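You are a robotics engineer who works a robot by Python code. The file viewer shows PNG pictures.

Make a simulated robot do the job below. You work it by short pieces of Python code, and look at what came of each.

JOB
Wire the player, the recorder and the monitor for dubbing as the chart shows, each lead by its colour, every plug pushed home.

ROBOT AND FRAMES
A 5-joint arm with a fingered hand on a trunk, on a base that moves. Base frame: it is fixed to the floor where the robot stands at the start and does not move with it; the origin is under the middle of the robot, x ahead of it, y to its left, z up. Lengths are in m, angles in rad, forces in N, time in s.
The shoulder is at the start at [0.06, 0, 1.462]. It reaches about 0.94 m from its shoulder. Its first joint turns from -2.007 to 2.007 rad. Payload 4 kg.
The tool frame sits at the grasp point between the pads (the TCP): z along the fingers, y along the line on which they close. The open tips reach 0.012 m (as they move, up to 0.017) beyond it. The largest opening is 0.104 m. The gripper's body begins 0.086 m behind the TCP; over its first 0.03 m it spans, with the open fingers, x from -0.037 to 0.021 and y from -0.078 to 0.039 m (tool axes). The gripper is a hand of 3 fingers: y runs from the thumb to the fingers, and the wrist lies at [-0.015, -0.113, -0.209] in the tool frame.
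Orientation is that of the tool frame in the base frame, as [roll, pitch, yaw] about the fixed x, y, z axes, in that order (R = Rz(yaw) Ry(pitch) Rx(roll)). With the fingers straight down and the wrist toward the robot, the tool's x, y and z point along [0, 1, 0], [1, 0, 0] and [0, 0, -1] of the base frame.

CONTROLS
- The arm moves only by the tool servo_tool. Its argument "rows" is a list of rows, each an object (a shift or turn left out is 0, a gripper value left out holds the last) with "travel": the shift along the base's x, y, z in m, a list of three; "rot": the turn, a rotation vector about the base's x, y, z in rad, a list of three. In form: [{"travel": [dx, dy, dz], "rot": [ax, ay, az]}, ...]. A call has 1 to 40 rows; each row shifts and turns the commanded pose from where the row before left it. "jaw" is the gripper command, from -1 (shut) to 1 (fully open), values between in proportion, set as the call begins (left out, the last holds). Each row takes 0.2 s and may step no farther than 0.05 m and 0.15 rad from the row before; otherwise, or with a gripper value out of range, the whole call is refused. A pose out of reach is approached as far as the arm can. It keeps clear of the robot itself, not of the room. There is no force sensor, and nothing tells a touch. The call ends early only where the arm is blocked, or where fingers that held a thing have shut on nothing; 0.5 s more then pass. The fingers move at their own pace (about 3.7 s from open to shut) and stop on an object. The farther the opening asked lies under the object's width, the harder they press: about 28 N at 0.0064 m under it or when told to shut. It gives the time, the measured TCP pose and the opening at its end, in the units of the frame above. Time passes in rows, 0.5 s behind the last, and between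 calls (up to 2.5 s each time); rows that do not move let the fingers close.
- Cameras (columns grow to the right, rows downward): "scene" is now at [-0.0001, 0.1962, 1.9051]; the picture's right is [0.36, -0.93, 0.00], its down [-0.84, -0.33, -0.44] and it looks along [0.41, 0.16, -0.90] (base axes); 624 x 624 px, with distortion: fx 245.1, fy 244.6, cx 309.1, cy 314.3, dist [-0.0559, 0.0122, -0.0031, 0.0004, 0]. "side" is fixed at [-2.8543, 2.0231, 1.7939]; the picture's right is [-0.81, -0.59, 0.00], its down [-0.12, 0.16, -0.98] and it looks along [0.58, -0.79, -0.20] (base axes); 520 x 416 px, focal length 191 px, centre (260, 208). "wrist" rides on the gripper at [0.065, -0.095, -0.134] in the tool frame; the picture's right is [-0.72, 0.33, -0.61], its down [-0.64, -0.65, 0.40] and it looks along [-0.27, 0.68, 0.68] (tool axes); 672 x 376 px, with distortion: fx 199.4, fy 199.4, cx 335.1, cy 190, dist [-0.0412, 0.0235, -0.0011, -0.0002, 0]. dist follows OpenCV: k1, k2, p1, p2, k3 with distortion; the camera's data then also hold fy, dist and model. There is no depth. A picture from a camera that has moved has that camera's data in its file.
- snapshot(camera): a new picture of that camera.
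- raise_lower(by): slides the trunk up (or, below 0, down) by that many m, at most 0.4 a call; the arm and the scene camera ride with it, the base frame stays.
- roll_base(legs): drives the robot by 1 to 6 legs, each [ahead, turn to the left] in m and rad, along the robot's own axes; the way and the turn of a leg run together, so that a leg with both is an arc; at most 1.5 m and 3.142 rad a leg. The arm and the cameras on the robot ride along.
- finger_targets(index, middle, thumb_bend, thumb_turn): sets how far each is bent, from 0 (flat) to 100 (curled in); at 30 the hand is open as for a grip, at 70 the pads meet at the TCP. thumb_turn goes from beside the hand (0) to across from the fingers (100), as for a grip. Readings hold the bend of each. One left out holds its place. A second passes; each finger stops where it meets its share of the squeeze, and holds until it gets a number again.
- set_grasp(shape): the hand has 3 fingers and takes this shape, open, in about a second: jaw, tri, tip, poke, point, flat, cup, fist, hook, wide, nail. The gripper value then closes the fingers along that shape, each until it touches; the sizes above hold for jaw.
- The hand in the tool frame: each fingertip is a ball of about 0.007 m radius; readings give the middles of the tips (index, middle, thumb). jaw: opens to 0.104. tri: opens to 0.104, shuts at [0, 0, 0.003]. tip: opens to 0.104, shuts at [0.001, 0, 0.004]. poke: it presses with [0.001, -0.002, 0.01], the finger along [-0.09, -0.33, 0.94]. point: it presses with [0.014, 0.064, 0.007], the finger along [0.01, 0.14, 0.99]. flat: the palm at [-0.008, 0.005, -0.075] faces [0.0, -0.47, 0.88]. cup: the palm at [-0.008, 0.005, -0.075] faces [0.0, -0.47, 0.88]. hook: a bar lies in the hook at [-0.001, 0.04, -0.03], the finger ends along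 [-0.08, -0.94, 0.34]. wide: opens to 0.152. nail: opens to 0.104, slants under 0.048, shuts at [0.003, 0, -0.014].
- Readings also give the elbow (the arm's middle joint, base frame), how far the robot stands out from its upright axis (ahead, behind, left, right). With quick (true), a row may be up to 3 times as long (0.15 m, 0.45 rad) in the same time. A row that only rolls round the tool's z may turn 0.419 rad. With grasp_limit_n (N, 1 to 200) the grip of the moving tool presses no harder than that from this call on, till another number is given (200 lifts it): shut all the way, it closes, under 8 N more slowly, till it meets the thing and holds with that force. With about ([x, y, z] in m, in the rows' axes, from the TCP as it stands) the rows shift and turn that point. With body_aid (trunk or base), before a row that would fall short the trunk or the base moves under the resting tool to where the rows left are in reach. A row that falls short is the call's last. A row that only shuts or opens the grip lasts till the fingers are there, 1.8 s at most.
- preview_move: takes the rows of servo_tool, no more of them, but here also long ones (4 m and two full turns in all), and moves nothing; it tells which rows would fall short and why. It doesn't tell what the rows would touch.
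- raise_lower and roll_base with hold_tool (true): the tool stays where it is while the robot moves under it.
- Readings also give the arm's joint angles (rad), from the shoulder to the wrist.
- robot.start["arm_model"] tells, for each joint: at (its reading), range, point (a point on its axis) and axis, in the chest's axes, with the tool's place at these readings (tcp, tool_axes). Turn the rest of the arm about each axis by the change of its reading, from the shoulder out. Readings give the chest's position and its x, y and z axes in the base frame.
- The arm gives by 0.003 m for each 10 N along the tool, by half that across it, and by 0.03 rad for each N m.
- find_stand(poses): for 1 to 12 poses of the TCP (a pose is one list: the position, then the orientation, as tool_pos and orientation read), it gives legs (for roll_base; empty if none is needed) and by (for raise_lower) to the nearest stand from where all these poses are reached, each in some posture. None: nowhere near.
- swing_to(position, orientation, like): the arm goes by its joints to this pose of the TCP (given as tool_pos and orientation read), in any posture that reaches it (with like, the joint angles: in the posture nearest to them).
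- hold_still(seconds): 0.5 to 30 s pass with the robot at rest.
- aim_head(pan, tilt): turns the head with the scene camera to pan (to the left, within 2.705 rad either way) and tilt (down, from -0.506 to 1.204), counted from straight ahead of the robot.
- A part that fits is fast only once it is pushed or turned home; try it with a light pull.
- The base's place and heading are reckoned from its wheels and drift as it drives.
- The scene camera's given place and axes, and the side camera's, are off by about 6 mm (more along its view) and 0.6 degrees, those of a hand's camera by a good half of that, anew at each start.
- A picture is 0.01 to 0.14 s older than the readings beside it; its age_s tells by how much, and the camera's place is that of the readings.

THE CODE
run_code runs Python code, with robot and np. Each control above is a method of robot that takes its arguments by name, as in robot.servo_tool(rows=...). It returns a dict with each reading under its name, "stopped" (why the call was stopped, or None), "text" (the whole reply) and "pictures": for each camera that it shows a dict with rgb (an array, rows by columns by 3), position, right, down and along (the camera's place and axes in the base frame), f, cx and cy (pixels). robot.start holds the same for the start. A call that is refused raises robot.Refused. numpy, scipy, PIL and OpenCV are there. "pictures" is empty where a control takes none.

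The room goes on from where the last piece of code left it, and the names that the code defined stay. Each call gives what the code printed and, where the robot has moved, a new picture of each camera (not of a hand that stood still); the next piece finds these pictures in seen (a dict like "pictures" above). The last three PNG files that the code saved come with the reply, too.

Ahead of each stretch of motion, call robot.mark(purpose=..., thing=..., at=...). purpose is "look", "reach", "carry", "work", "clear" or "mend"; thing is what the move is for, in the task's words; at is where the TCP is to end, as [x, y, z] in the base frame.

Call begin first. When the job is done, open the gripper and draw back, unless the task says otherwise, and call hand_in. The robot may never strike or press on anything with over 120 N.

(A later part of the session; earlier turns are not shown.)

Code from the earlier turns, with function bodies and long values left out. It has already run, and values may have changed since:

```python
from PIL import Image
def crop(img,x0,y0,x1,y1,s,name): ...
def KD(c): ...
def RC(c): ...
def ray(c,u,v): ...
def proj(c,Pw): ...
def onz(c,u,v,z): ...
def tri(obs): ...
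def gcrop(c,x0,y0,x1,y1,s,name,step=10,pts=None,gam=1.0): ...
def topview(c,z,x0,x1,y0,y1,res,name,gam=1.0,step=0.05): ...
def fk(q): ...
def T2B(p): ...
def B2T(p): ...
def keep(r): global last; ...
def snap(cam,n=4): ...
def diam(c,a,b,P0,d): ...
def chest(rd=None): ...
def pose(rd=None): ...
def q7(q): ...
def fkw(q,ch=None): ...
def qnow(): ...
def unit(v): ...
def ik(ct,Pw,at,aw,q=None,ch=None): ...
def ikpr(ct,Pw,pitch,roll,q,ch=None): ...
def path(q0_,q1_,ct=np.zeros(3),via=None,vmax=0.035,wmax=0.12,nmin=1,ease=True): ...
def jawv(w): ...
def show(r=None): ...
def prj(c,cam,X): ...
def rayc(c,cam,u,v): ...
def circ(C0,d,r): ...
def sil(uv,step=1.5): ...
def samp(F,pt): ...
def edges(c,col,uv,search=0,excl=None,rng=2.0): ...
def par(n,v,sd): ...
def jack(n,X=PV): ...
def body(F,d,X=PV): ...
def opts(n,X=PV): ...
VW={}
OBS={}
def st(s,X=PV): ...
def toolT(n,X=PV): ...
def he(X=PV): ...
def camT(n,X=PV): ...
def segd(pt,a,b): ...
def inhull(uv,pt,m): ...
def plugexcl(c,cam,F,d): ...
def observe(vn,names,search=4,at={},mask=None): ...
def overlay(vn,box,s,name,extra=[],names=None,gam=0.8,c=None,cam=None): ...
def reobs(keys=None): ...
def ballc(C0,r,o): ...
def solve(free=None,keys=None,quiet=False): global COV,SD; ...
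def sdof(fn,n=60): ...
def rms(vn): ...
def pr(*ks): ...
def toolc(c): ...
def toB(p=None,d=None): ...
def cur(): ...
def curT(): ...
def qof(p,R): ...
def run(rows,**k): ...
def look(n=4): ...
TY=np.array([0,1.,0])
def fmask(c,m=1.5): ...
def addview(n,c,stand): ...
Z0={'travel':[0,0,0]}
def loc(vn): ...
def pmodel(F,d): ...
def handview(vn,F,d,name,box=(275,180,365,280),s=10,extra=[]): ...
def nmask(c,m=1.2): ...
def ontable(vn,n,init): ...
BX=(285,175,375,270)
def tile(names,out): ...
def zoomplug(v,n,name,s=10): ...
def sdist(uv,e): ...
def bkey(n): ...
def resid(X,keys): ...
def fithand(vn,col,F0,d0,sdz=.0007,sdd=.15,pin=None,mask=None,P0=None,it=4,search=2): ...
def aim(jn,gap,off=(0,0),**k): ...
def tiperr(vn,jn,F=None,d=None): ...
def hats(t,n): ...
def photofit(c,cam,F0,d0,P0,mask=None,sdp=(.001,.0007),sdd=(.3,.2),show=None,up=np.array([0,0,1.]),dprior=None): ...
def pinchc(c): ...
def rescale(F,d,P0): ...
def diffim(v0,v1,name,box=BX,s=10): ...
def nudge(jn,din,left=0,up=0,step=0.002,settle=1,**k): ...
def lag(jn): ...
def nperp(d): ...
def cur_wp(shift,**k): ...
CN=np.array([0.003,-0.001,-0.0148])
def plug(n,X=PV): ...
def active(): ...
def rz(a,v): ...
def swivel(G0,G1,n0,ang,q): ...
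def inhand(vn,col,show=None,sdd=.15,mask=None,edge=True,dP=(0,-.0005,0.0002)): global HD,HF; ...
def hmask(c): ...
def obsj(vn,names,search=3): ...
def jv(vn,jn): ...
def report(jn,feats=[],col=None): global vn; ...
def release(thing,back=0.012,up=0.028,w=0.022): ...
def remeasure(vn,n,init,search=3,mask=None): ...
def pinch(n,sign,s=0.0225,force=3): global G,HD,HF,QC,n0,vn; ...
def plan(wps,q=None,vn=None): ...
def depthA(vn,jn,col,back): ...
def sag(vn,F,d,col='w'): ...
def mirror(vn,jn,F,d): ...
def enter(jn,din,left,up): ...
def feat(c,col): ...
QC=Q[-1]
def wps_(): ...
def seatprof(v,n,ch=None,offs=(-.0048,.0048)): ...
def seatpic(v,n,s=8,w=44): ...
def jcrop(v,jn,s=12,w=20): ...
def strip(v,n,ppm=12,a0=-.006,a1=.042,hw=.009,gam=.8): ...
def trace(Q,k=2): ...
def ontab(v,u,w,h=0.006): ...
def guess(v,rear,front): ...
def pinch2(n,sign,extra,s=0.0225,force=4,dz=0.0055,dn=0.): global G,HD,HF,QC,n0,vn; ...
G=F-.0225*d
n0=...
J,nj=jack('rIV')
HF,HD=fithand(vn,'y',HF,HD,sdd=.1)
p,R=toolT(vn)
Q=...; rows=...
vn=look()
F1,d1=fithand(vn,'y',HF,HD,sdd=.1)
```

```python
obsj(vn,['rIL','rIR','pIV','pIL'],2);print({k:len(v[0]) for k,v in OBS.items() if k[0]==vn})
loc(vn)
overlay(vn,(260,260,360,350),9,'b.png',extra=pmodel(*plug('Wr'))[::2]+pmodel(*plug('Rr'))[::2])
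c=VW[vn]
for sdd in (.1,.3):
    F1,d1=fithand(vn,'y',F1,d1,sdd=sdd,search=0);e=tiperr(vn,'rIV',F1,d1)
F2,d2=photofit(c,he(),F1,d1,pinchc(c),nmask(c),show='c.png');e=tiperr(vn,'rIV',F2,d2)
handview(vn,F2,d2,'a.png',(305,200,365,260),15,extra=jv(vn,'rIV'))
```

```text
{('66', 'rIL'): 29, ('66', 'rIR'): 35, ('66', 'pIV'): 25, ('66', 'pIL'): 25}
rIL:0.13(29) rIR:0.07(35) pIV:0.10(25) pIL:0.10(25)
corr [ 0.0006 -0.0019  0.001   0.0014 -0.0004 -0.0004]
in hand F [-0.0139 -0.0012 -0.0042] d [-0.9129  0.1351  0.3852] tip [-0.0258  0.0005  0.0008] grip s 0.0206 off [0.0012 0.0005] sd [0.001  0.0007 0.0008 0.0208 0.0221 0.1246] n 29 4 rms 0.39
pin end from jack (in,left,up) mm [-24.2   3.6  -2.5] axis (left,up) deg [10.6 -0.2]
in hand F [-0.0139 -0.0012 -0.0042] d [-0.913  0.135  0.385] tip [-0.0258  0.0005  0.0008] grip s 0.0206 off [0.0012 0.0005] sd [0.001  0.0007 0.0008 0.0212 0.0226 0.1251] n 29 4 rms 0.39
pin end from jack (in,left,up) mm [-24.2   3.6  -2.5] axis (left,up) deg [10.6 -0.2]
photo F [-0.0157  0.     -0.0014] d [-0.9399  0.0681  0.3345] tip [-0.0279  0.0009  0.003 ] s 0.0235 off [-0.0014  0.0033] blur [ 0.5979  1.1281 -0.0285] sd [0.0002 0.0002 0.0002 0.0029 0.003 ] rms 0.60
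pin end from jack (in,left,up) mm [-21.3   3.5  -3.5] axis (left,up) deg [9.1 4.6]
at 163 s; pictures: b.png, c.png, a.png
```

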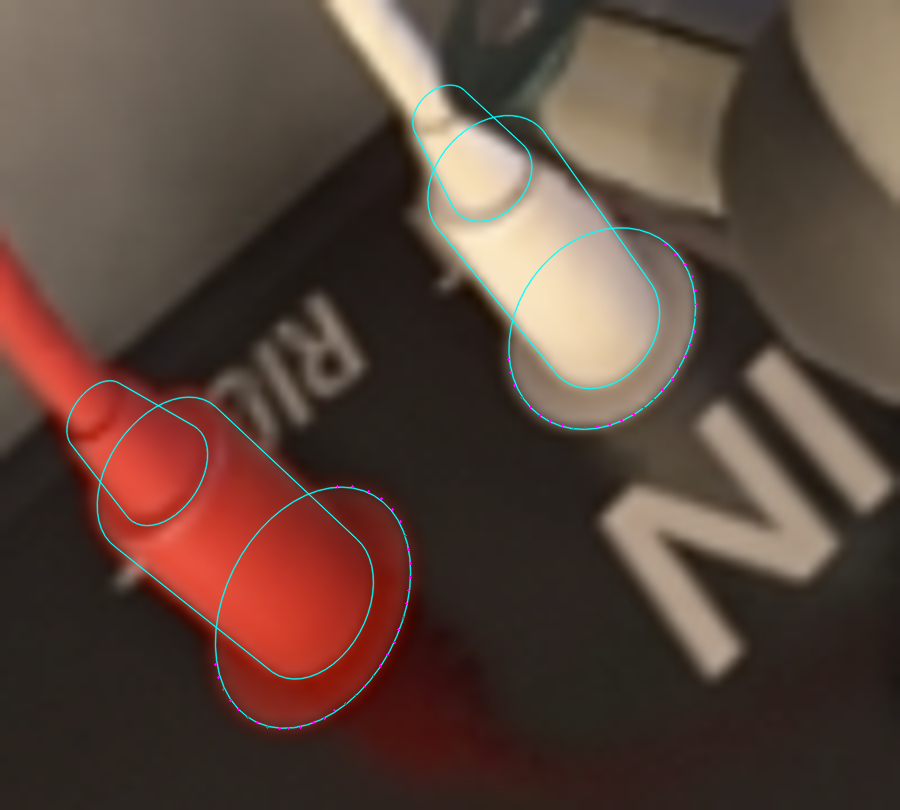

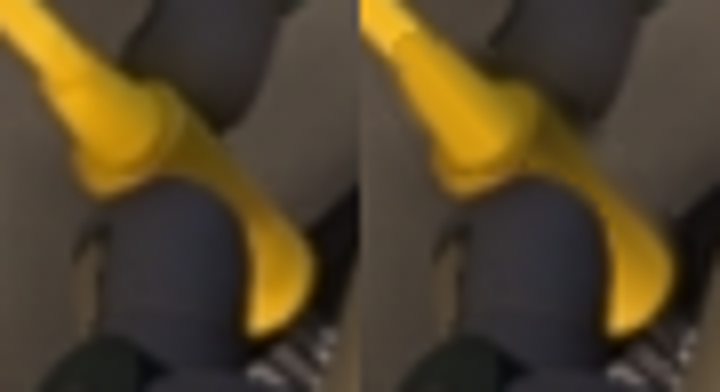

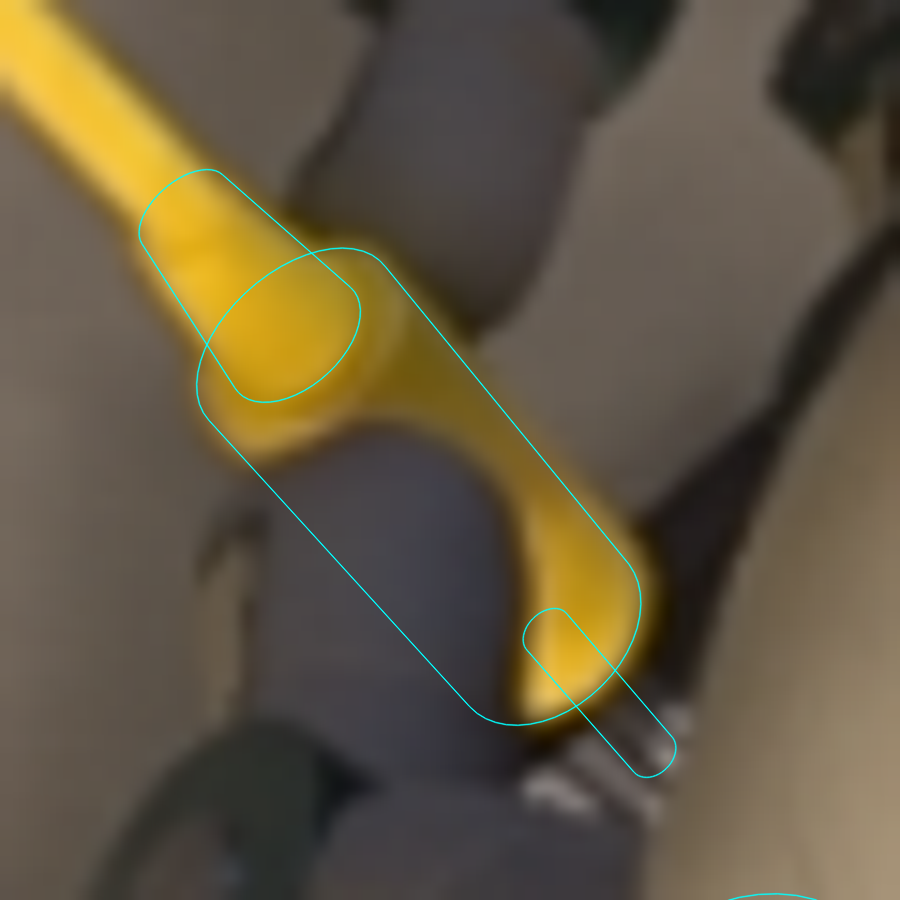

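```python
HF=F1+.25*(F2-F1);HD=unit(d1+.25*(d2-d1))
rows,Q=plan([aim('rIV',0.005,vmax=.008,wmax=.06)],vn=vn);print(len(rows));trace(Q,3)
run(rows+[Z0]*2)
vn=look();obsj(vn,['rIL','rIR','pIV','pIL'],2);loc(vn)
F1,d1=fithand(vn,'y',HF,HD,sdd=.1);e=tiperr(vn,'rIV',F1,d1);tiperr(vn,'rIV')
handview(vn,F1,d1,'a.png',(305,200,375,270),13,extra=jv(vn,'rIV'));crop(VW[vn]['rgb'],305,200,375,270,13,'b.png');lag('rIV')
```

```text
4
[-0.3   1.    1.68  0.05 -1.48] [0.737 0.223 0.899] low [0.724 0.267 0.885] front [0.739 0.202 1.012] cam [0.629 0.179 1.014]
[-0.28  1.02  1.62  0.1  -1.34] [0.752 0.225 0.902] low [0.745 0.271 0.89 ] front [0.761 0.3   0.958] cam [0.64  0.19  1.017]
[-0.28  1.03  1.6   0.11 -1.3 ] [0.756 0.225 0.903] low [0.75  0.272 0.892] front [0.768 0.299 0.959] cam [0.643 0.193 1.018]
t 164.7 stopped None TCP(T) [0.7646 0.2205 0.8929] ori [-2.605, 0.39, -2.553] w 0.0038 bend [75.0, 100.0, 50.0, 100.0] 
 tips [[0.003, 0.0072, -0.0131], [-0.0088, -0.0027, -0.0589], [0.0039, -0.0142, -0.0135]] q [-0.281  1.023  1.595  0.119 -1.309] chest [0.124, 0.0837, 1.2631]
rIL:0.13(17) rIR:0.11(34) pIV:0.09(27) pIL:0.12(27)
corr [ 0.0021 -0.0008  0.0004 -0.0004 -0.0002 -0.0012]
in hand F [-0.0152 -0.0073 -0.0073] d [-0.9576 -0.1568  0.2418] tip [-0.0277 -0.0094 -0.0041] grip s 0.0195 off [0.0014 0.0007] sd [0.0011 0.001  0.0009 0.0488 0.0446 0.1186] n 30 11 rms 0.58
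pin end from jack (in,left,up) mm [-7.4 -5.3 10.6] axis (left,up) deg [-9.8 14.2]
pin end from jack (in,left,up) mm [-5.5  0.7  1.1] axis (left,up) deg [ 0.2 -0.1]
aim minus measured (in,left,up) mm [ 1.  -1.   0.4]
at 165 s; pictures: scene, wrist, side, a.png, b.png
```

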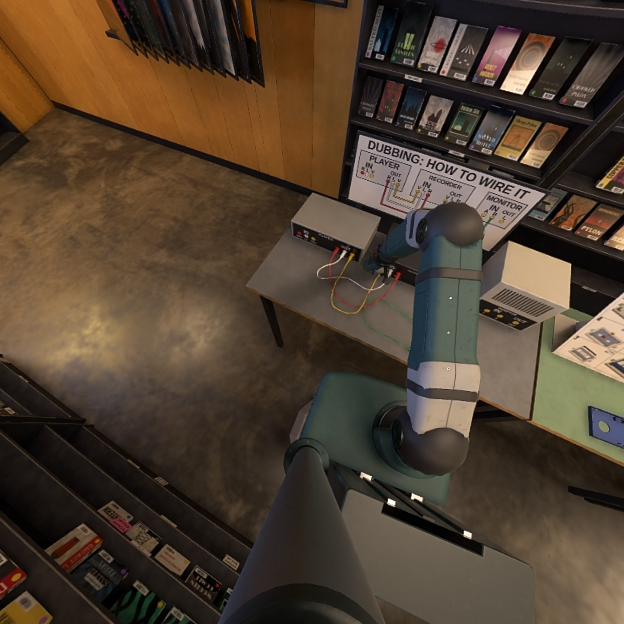

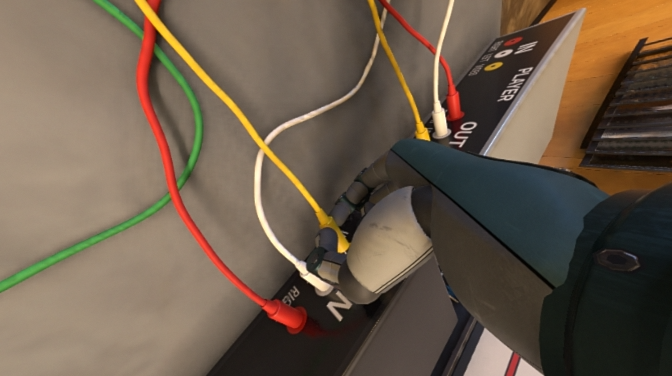

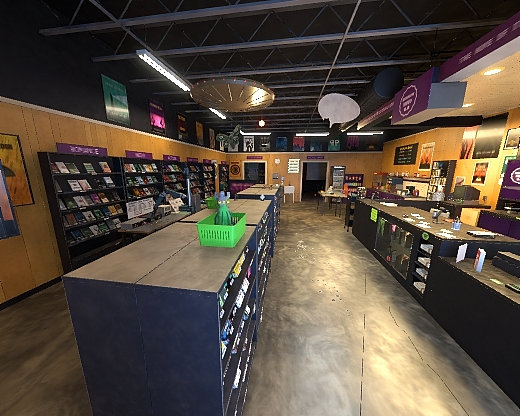

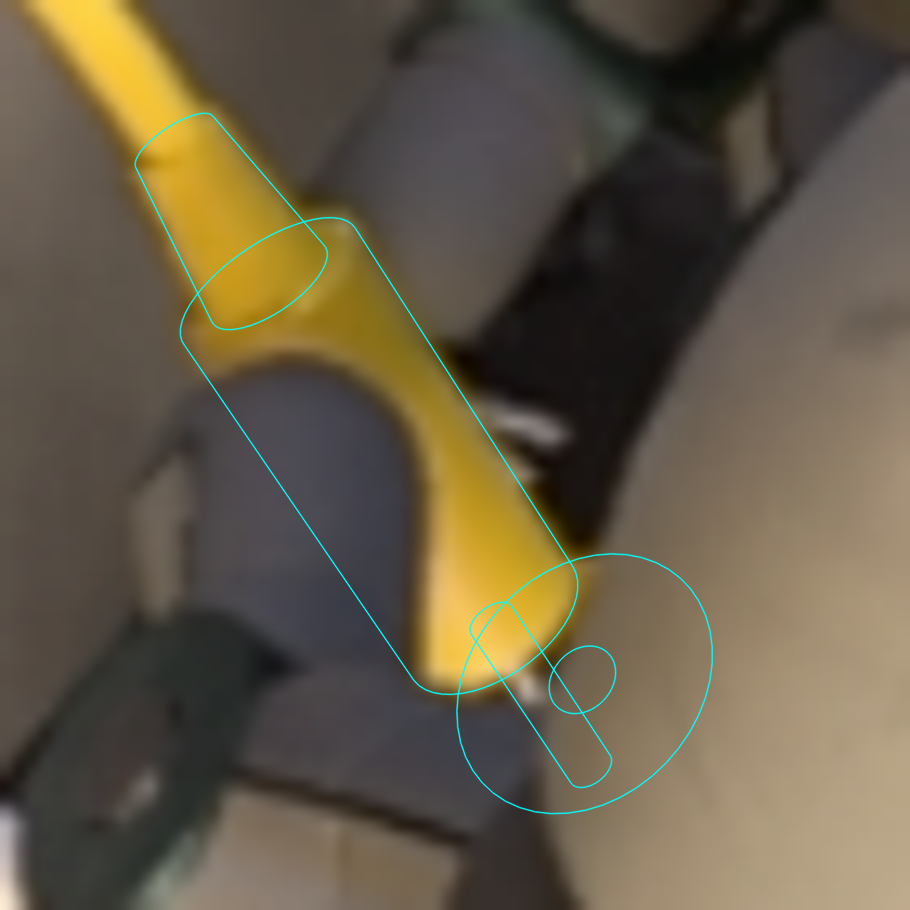

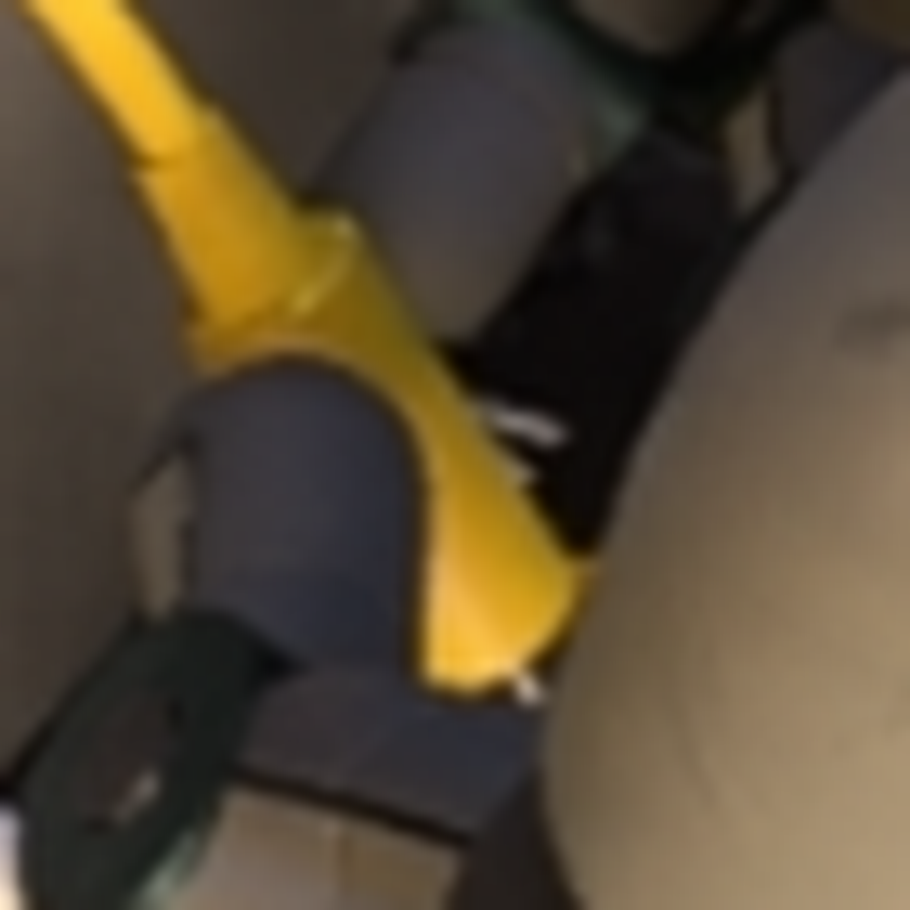

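```python
v0=vn
vn=look(6);obsj(vn,['rIL','rIR','pIV','pIL','pIR','pOR','pOL'],2);loc(vn)
print(VW[vn]['rd']['fingertips'])
F1,d1=fithand(vn,'y',F1,d1,sdd=.3,search=0);e=tiperr(vn,'rIV',F1,d1)
c=VW[vn];F2,d2=photofit(c,he(),F1,d1,pinchc(c),nmask(c),show='c.png',sdp=(.00012,.00012));e=tiperr(vn,'rIV',F2,d2)
Image.fromarray(np.hstack([np.array(Image.fromarray(VW[v]['rgb']).crop((300,180,370,270)).resize((420,540),Image.LANCZOS)) for v in ['65','66',v0,vn]])).save('a.png')
Image.fromarray(np.hstack([np.array(Image.fromarray(VW[v]['rgb']).crop((300,180,370,270)).resize((350,450),Image.LANCZOS)) for v in ['26','27','28','30','31']])).save('b.png')
for v in ['26','27','28','29','30','31','32']: print(v,VW[v]['rd']['fingertips'])
```

```text
rIL:0.10(17) rIR:0.09(34) pIV:0.10(27) pIL:0.12(27) pIR:0.15(27) pOR:0.10(8) pOL:0.15(12)
corr [ 0.0023 -0.0009  0.0002  0.0005 -0.0003 -0.0002]
[[0.003, 0.0072, -0.0131], [-0.0088, -0.0027, -0.0589], [0.0039, -0.0142, -0.0135]]
in hand F [-0.0154 -0.0073 -0.0072] d [-0.9582 -0.1617  0.2361] tip [-0.0278 -0.0094 -0.0041] grip s 0.0200 off [0.0012 0.0007] sd [0.0007 0.0009 0.001  0.0434 0.0486 0.1273] n 28 10 rms 0.51
pin end from jack (in,left,up) mm [-7.  -5.4 10.5] axis (left,up) deg [-9.8 14.6]
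photo F [-0.0155 -0.0069 -0.0067] d [-0.9549 -0.1676  0.2451] tip [-0.0279 -0.0091 -0.0035] s 0.0201 off [0.0007 0.0007] blur [ 0.63    1.2556 -0.0548] sd [0.0001 0.0001 0.0001 0.0044 0.0048] rms 0.68
pin end from jack (in,left,up) mm [-6.7 -5.5  9.9] axis (left,up) deg [-10.4  14.2]
26 [[0.003, 0.0092, -0.0148], [-0.0092, -0.0017, -0.0589], [0.0035, -0.013, -0.0153]]
27 [[0.003, 0.0092, -0.0148], [-0.0092, -0.0017, -0.0589], [0.0035, -0.013, -0.0153]]
28 [[0.003, 0.0092, -0.0148], [-0.0092, -0.0017, -0.0589], [0.0042, -0.0132, -0.0141]]
29 [[0.004, 0.009, -0.0137], [-0.0092, -0.0017, -0.0589], [0.0035, -0.012, -0.0152]]
30 [[0.004, 0.009, -0.0137], [-0.0092, -0.0017, -0.0589], [0.0046, -0.0117, -0.0164]]
31 [[0.005, 0.0092, -0.015], [-0.0092, -0.0017, -0.0589], [0.0046, -0.0117, -0.0164]]
32 [[0.0043, 0.0095, -0.0138], [-0.0092, -0.0017, -0.0589], [0.0025, -0.012, -0.0166]]
at 165 s; pictures: c.png, a.png, b.png
```

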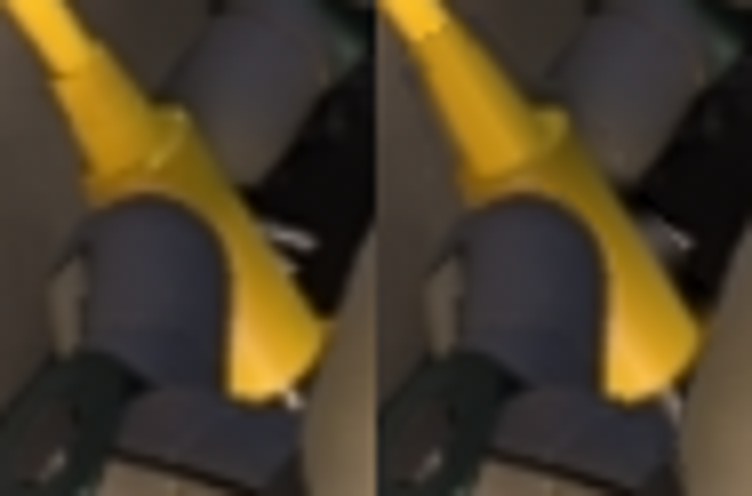

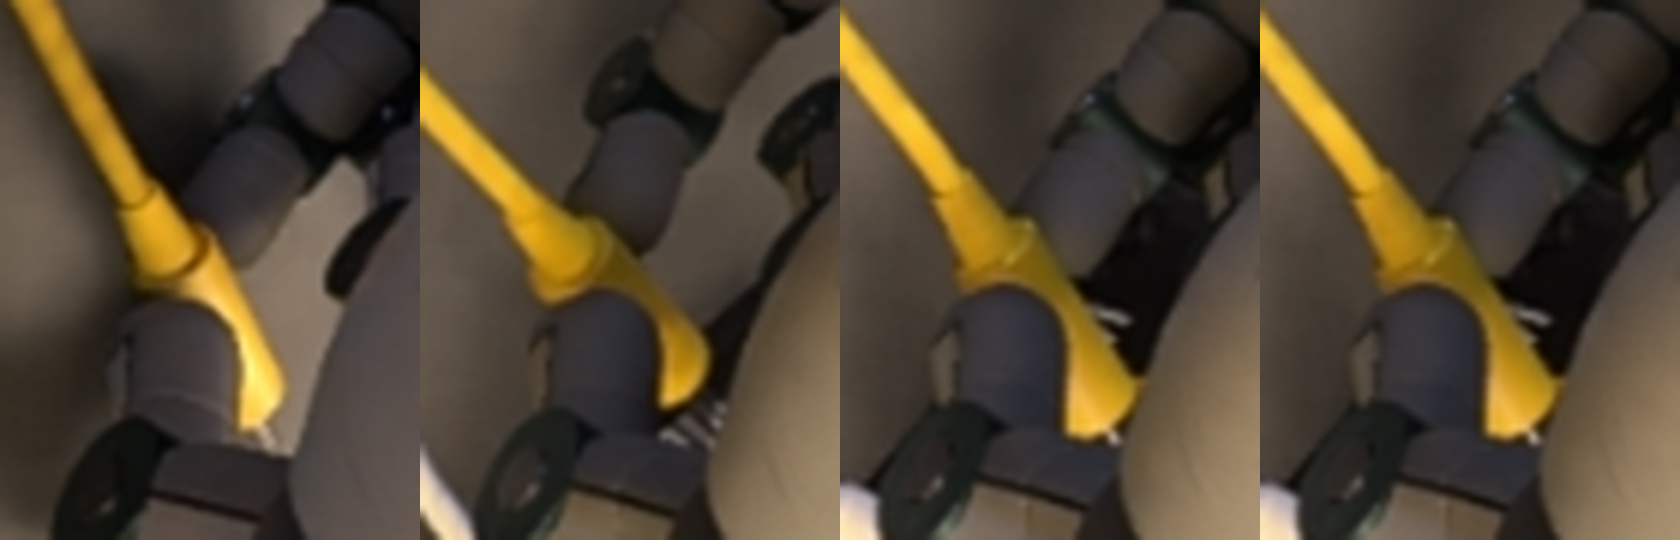

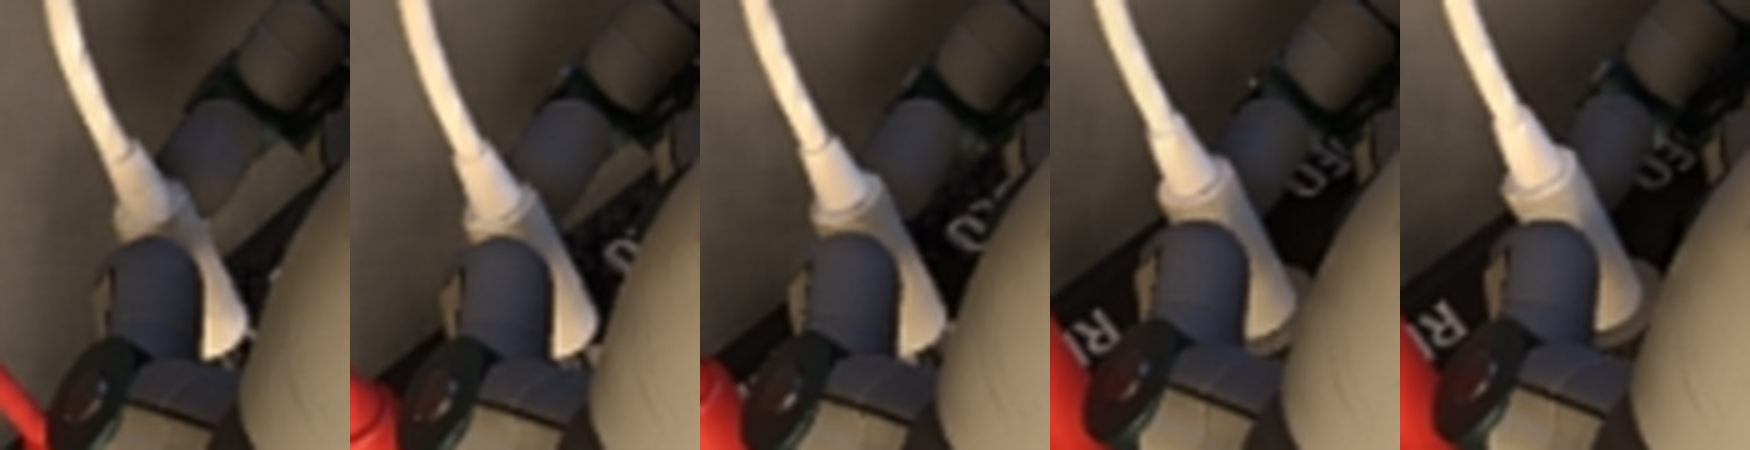

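```python
HF=(F1+F2)/2;HD=unit(d1+d2)
w=aim('rIV',0.0045,vmax=.005,wmax=.05);w['at']=unit(np.array([-.95,-.115,.28]))
rows,Q=plan([w],vn=vn);print(len(rows));trace(Q,3)
run(rows+[Z0]*2)
vn=look();obsj(vn,['rIL','rIR','pIV','pIL','pIR'],2);loc(vn)
F1,d1=fithand(vn,'y',HF,HD,sdd=.2);e=tiperr(vn,'rIV',F1,d1);tiperr(vn,'rIV')
handview(vn,F1,d1,'a.png',(305,200,375,270),13,extra=jv(vn,'rIV'));crop(VW[vn]['rgb'],305,200,375,270,13,'b.png');lag('rIV')
```

```text
7
[-0.28  1.02  1.6   0.11 -1.31] [0.755 0.226 0.904] low [0.75  0.273 0.892] front [0.768 0.3   0.96 ] cam [0.644 0.193 1.019]
[-0.28  1.05  1.51  0.27 -1.37] [0.755 0.226 0.902] low [0.746 0.272 0.888] front [0.768 0.304 0.953] cam [0.655 0.194 1.028]
[-0.29  1.1   1.4   0.45 -1.44] [0.756 0.226 0.9  ] low [0.742 0.27  0.885] front [0.779 0.212 1.011] cam [0.671 0.196 1.037]
[-0.29  1.11  1.37  0.49 -1.45] [0.756 0.226 0.899] low [0.741 0.27  0.884] front [0.782 0.214 1.011] cam [0.675 0.196 1.039]
t 166.8 stopped None TCP(T) [0.7624 0.2196 0.8883] ori [-2.516, 0.167, -2.39] w 0.0038 bend [75.0, 100.0, 50.0, 100.0] 
 tips [[0.003, 0.0072, -0.0131], [-0.0088, -0.0027, -0.0589], [0.0049, -0.0142, -0.0143]] q [-0.288  1.107  1.375  0.492 -1.443] chest [0.1241, 0.0836, 1.2631]
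rIL:0.08(24) rIR:0.06(34) pIV:0.13(34) pIL:0.16(35) pIR:0.14(37)
corr [ 0.001   0.0002  0.001  -0.0005 -0.0007  0.0014]
in hand F [-0.0149 -0.0069 -0.0063] d [-0.9449 -0.1103  0.3083] tip [-0.0272 -0.0083 -0.0023] grip s 0.0203 off [0.0018 0.0004] sd [0.0007 0.0008 0.0008 0.0375 0.0421 0.1303] n 27 8 rms 0.56
pin end from jack (in,left,up) mm [-5.7  0.1 -1. ] axis (left,up) deg [-0.9 -1.4]
pin end from jack (in,left,up) mm [-5.4  0.3  0.9] axis (left,up) deg [-1.2  3.6]
aim minus measured (in,left,up) mm [-0.1 -0.1  0.3]
at 167 s; pictures: scene, wrist, side, a.png, b.png
```

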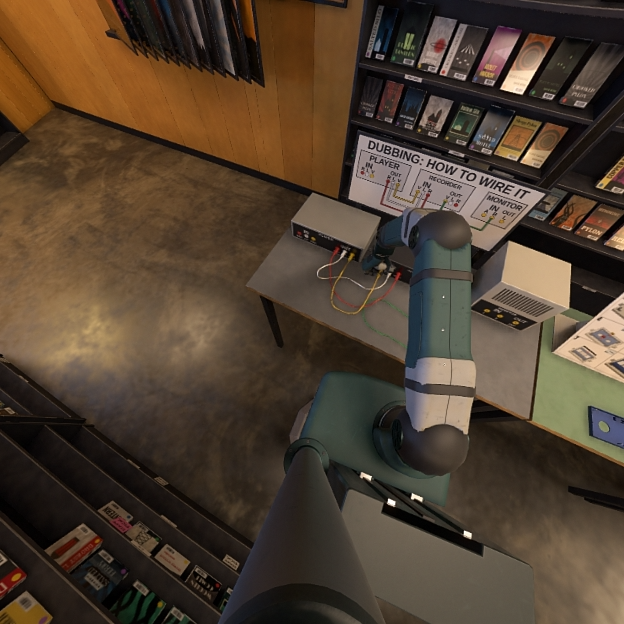

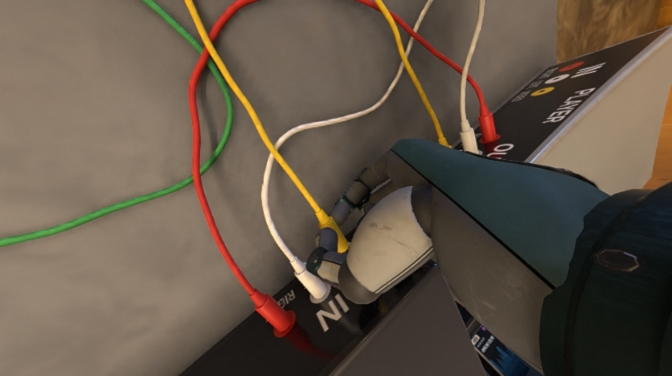

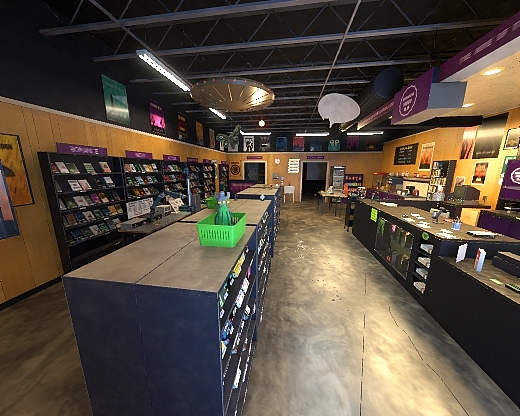

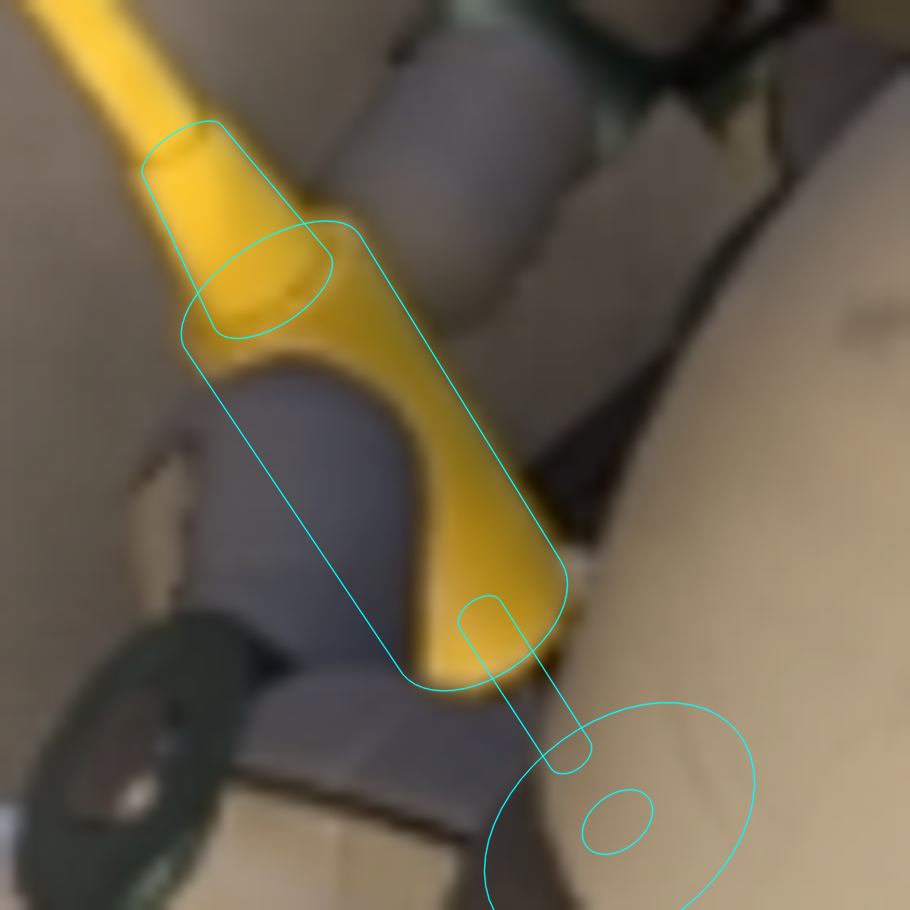

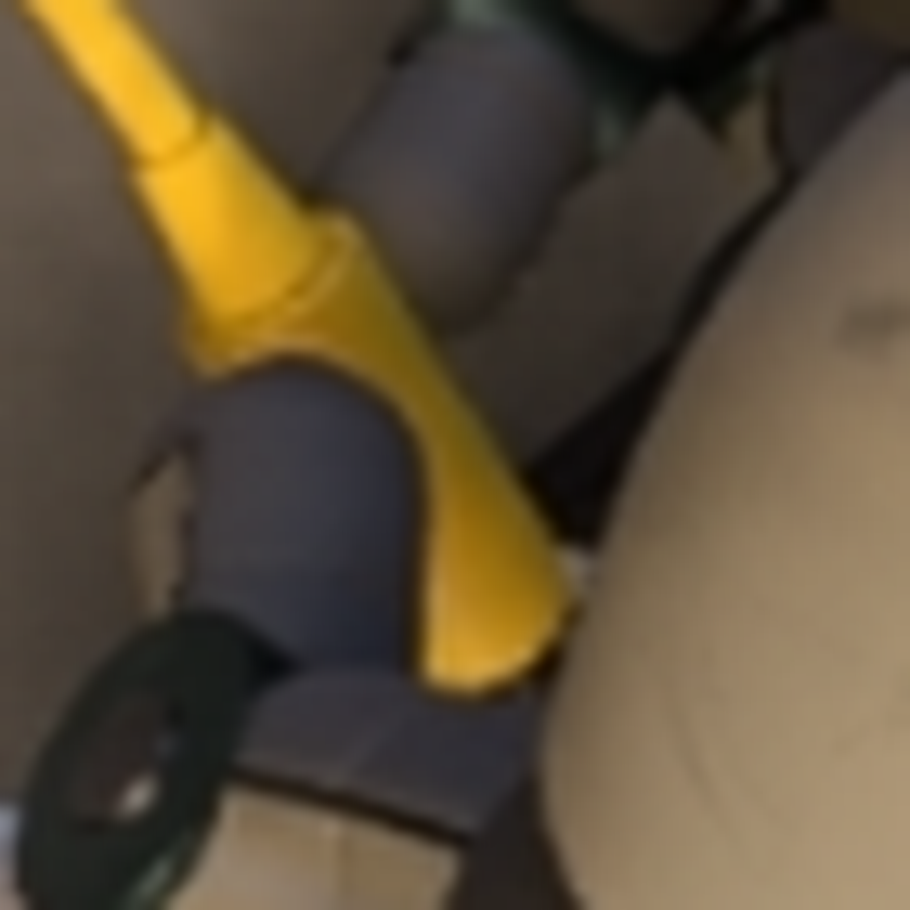

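```python
def hv2(v,F,d,box=(308,203,358,260),s=13):
    overlay('x',box,s,'tmp.jpg',extra=pmodel(F,d)+[circ(F-.027*d,d,.006),circ(F-.0375*d,d,.0026)],names=[],c=VW[v],cam=he());return np.array(Image.open('tmp.jpg'))
c=VW[vn];F2,d2=photofit(c,he(),HF,HD,pinchc(c),nmask(c),sdp=(.00012,.00012));e=tiperr(vn,'rIV',F2,d2)
Image.fromarray(np.hstack([hv2(vn,HF,HD),hv2(vn,F1,d1)])).save('a.png')
```

```text
photo F [-0.0154 -0.0077 -0.0081] d [-0.9605 -0.2039  0.1895] tip [-0.0279 -0.0104 -0.0056] s 0.0204 off [0.0007 0.0007] blur [ 0.7071  1.1769 -0.1683] sd [0.0001 0.0001 0.0001 0.0044 0.0051] rms 0.60
pin end from jack (in,left,up) mm [-5.8  0.3  3. ] axis (left,up) deg [-1.4  7.2]
at 167 s; pictures: a.png
```

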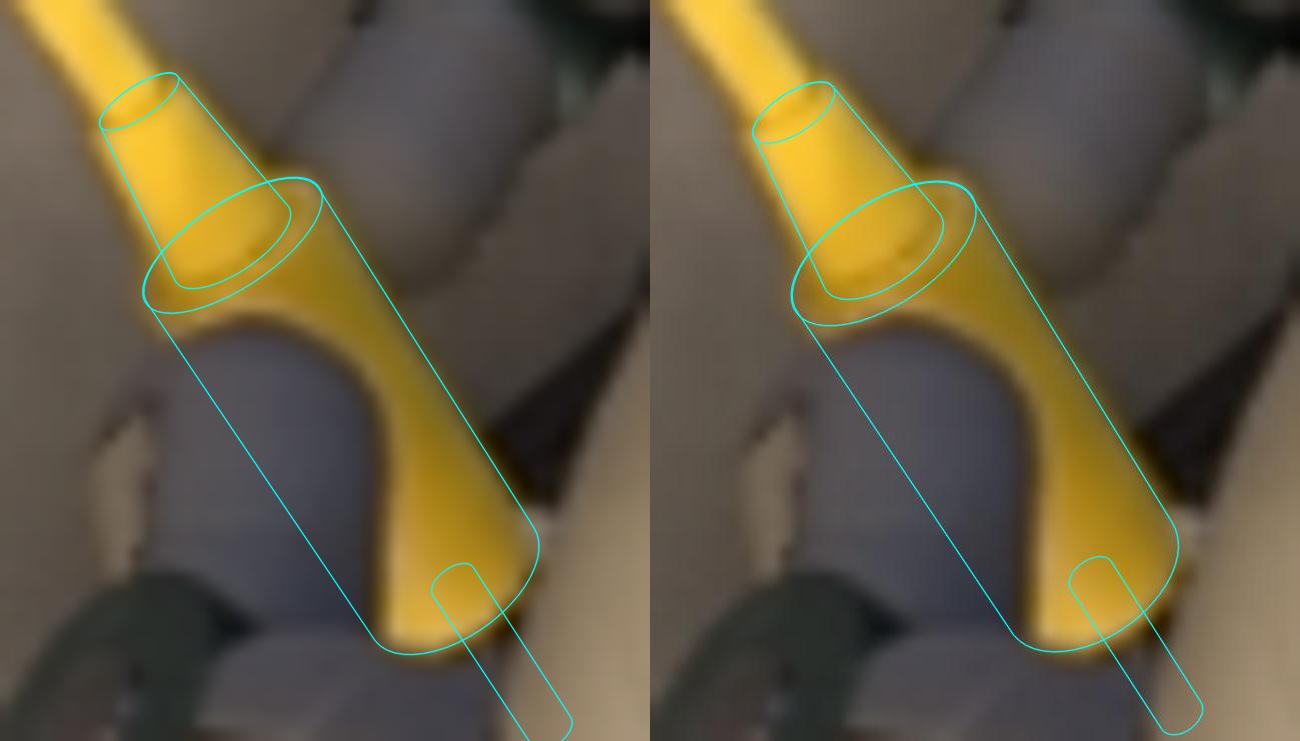

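```python
p,R=curT();robot.mark(purpose='work',thing='yellow plug into the recorder IN VIDEO jack',at=toB(p+0.022*nj).tolist())
enter('rIV',0.010,-0.0003,-0.001)
def rep2(jn,col,feats,sdd=.1,back=0):
    global vn,F1,d1
    vn=look();obsj(vn,feats,2);loc(vn)
    tiperr(vn,jn);F1,d1=fithand(vn,col,HF-back*HD,HD,sdd=sdd);tiperr(vn,jn,F1,d1)
    print('head',B2T(VW[vn]['S']['position']));lag(jn)
    handview(vn,F1,d1,'tmp.jpg',(305,195,365,270),11,extra=jv(vn,jn))
    Image.fromarray(np.hstack([np.array(Image.open('tmp.jpg')),np.array(Image.fromarray(VW[vn]['rgb']).crop((305,195,365,270)).resize((660,825),Image.LANCZOS))])).save('a.png')
rep2('rIV','y',['rIL','rIR','pIV','pIL','pIR'])
```

```text
t 168.3 stopped None TCP(T) [0.7704 0.2184 0.888 ] ori [-2.517, 0.167, -2.392] w 0.0038 bend [75.0, 100.0, 50.0, 100.0] 
 tips [[0.0048, 0.0068, -0.0123], [-0.0088, -0.0027, -0.0589], [0.0035, -0.0143, -0.0141]] q [-0.279  1.127  1.332  0.513 -1.45 ] chest [0.1234, 0.0826, 1.2612]
rIL:0.10(23) rIR:0.06(34) pIV:0.14(35) pIL:0.12(36) pIR:0.15(38)
corr [ 0.0021 -0.0011  0.0005  0.     -0.0003 -0.0012]
pin end from jack (in,left,up) mm [ 2.9 -1.  -0.3] axis (left,up) deg [-1.3  3.6]
in hand F [-0.0154 -0.0073 -0.0082] d [-0.9669 -0.1595  0.199 ] tip [-0.028  -0.0094 -0.0056] grip s 0.0204 off [0.0009 0.0001] sd [0.0005 0.0006 0.0007 0.0354 0.0413 0.1193] n 30 11 rms 0.48
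pin end from jack (in,left,up) mm [ 2.5 -0.2  1.2] axis (left,up) deg [0.3 5.4]
head [0.1253 0.2113 1.7052]
aim minus measured (in,left,up) mm [ 2.8 -0.7  0.9]
at 169 s; pictures: scene, wrist, side, a.png
```

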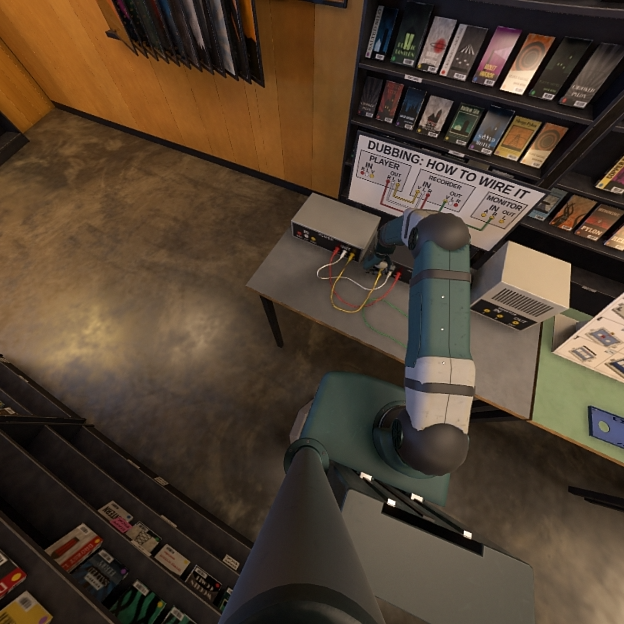

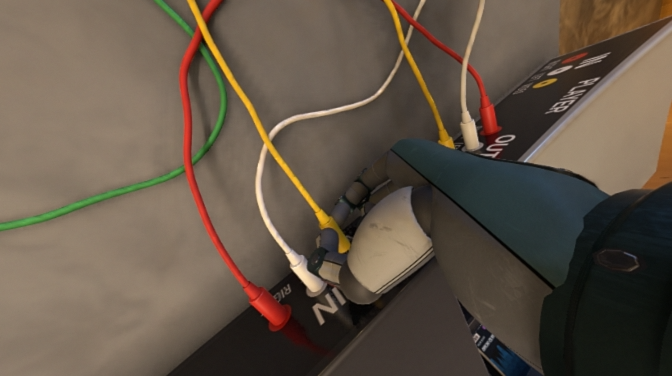

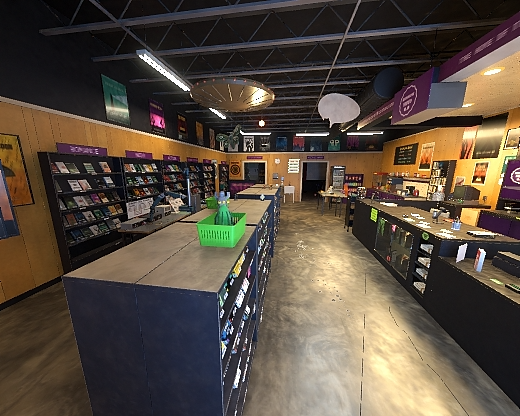

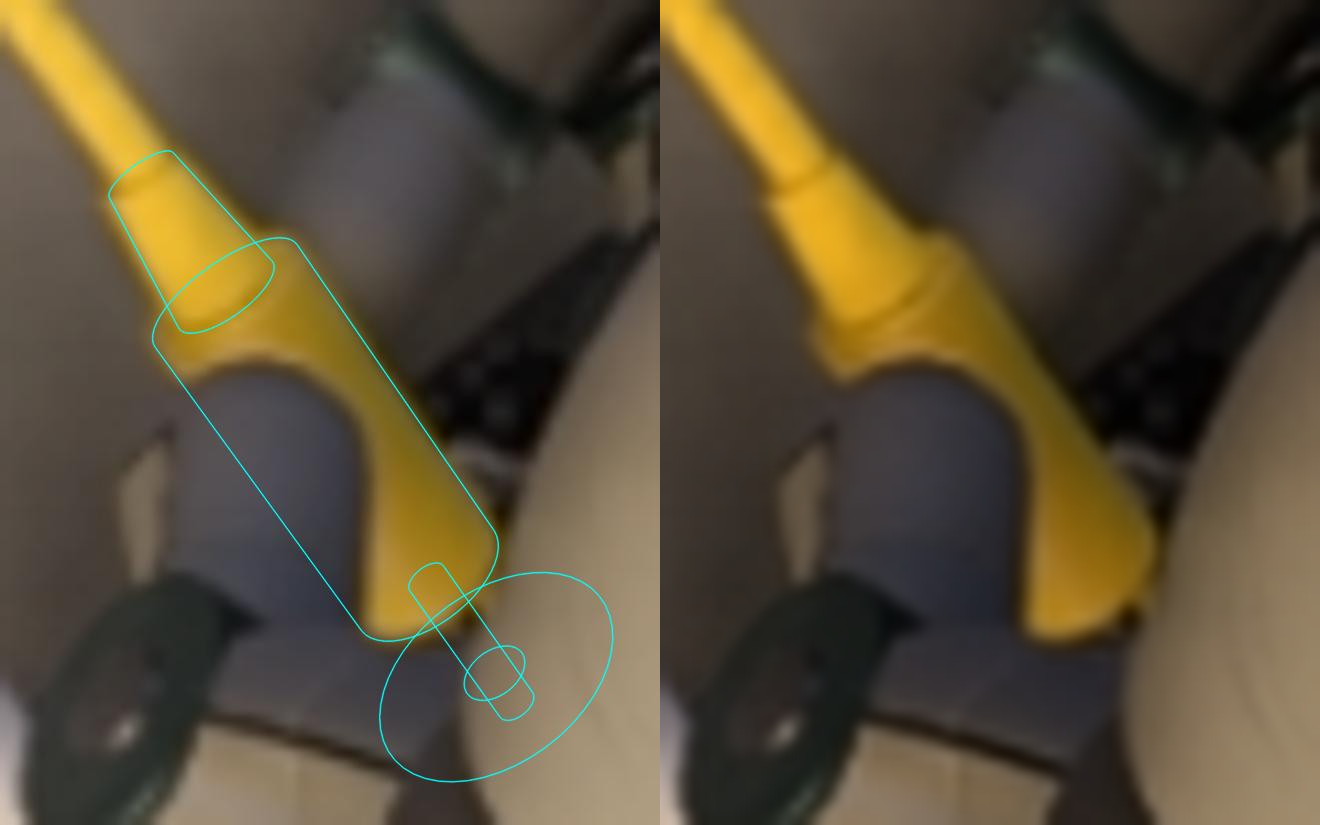

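```python
nudge('rIV',0.009,left=0.0006,up=0.0018)
rep2('rIV','y',['rIL','rIR','pIV','pIL','pIR'],back=.001)
```

```text
t 169.9 stopped None TCP(T) [0.7756 0.2196 0.8877] ori [-2.515, 0.166, -2.388] w 0.0033 bend [76.0, 100.0, 50.0, 100.0] 
 tips [[0.0045, 0.0065, -0.0135], [-0.0088, -0.0027, -0.0589], [0.0035, -0.0143, -0.0141]] q [-0.278  1.141  1.299  0.536 -1.454] chest [0.1221, 0.0821, 1.2626]
rIL:0.10(21) rIR:0.07(34) pIV:0.13(35) pIL:0.15(37) pIR:0.16(39)
corr [ 0.0006 -0.0013  0.0004  0.0005 -0.0005 -0.0007]
pin end from jack (in,left,up) mm [ 7.6 -0.5  0.1] axis (left,up) deg [-1.2  3.5]
in hand F [-0.0146 -0.0074 -0.0081] d [-0.9598 -0.1515  0.2365] tip [-0.0271 -0.0093 -0.005 ] grip s 0.0197 off [0.0011 0.0003] sd [0.0005 0.0006 0.0007 0.0333 0.0374 0.1102] n 30 11 rms 0.47
pin end from jack (in,left,up) mm [ 6.5 -0.2  1. ] axis (left,up) deg [-0.4  3.3]
head [0.1237 0.2115 1.7052]
aim minus measured (in,left,up) mm [ 5.7 -0.8  1.9]
at 170 s; pictures: scene, wrist, side, a.png
```

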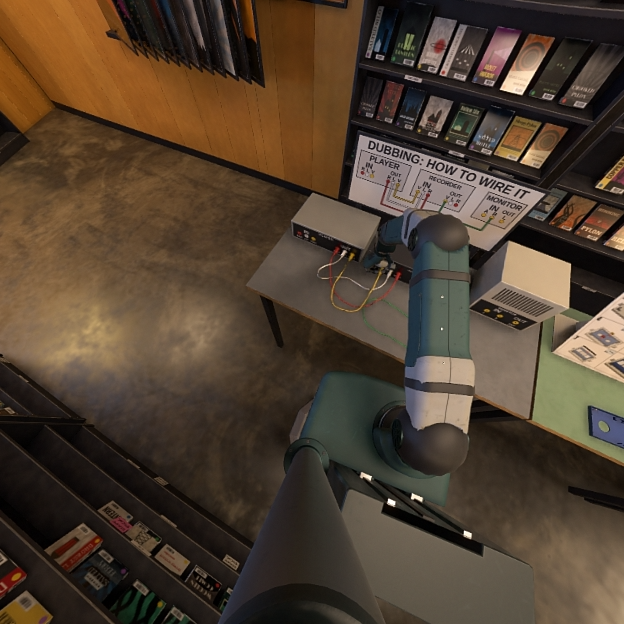

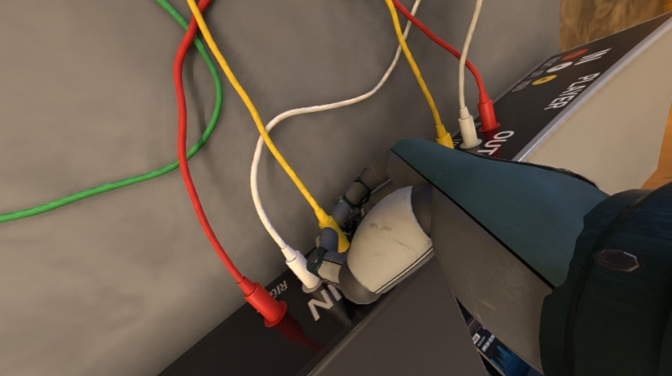

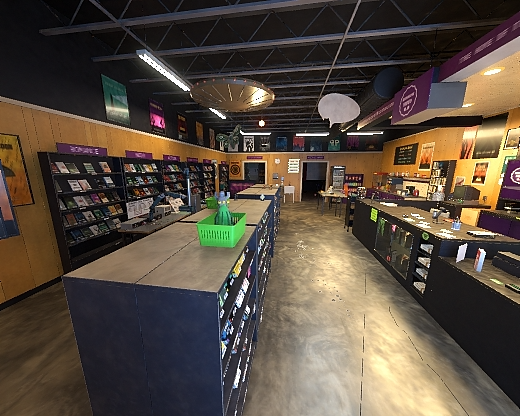

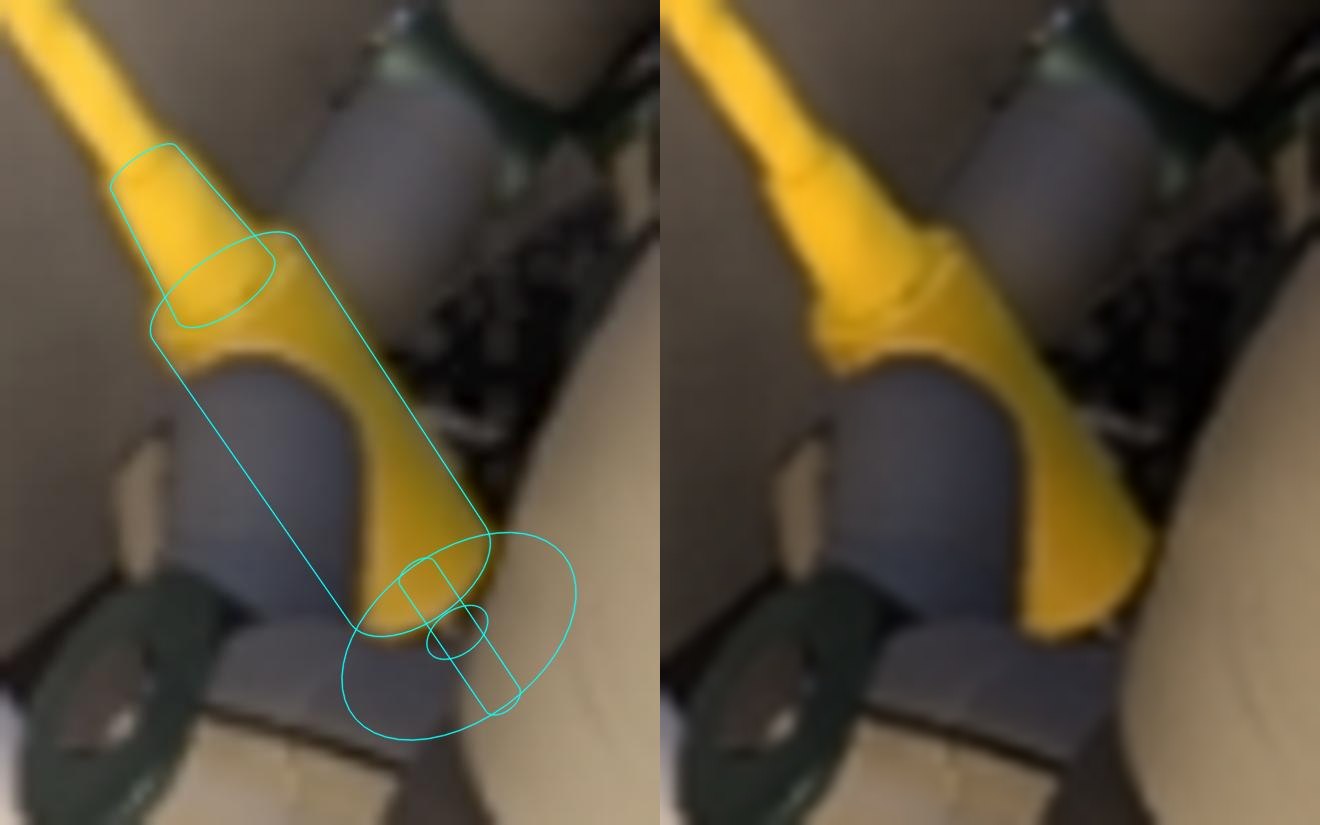

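```python
nudge('rIV',0.0095)
rep2('rIV','y',['rIL','rIR','pIV','pIL','pIR'],back=.002)
```

```text
t 171.6 stopped None TCP(T) [0.7827 0.2204 0.8878] ori [-2.514, 0.166, -2.386] w 0.0036 bend [76.0, 100.0, 50.0, 100.0] 
 tips [[0.0053, 0.007, -0.0146], [-0.0088, -0.0027, -0.0589], [0.006, -0.0142, -0.015]] q [-0.272  1.161  1.257  0.562 -1.461] chest [0.1218, 0.0818, 1.2626]
rIL:0.06(20) rIR:0.05(34) pIV:0.15(36) pIL:0.15(38) pIR:0.16(39)
corr [-0.0002  0.      0.0004 -0.     -0.0005  0.0012]
pin end from jack (in,left,up) mm [16.  -0.3  0.6] axis (left,up) deg [-1.1  3.5]
in hand F [-0.012  -0.0075 -0.0092] d [-0.9573 -0.1607  0.2403] tip [-0.0244 -0.0096 -0.006 ] grip s 0.0187 off [0.0016 0.0004] sd [0.0006 0.0007 0.0008 0.0355 0.0394 0.1086] n 30 11 rms 0.47
pin end from jack (in,left,up) mm [12.1 -0.3  2. ] axis (left,up) deg [-0.9  3.3]
head [0.123  0.2113 1.7052]
aim minus measured (in,left,up) mm [6.5 0.7 0.9]
at 172 s; pictures: scene, wrist, side, a.png
```

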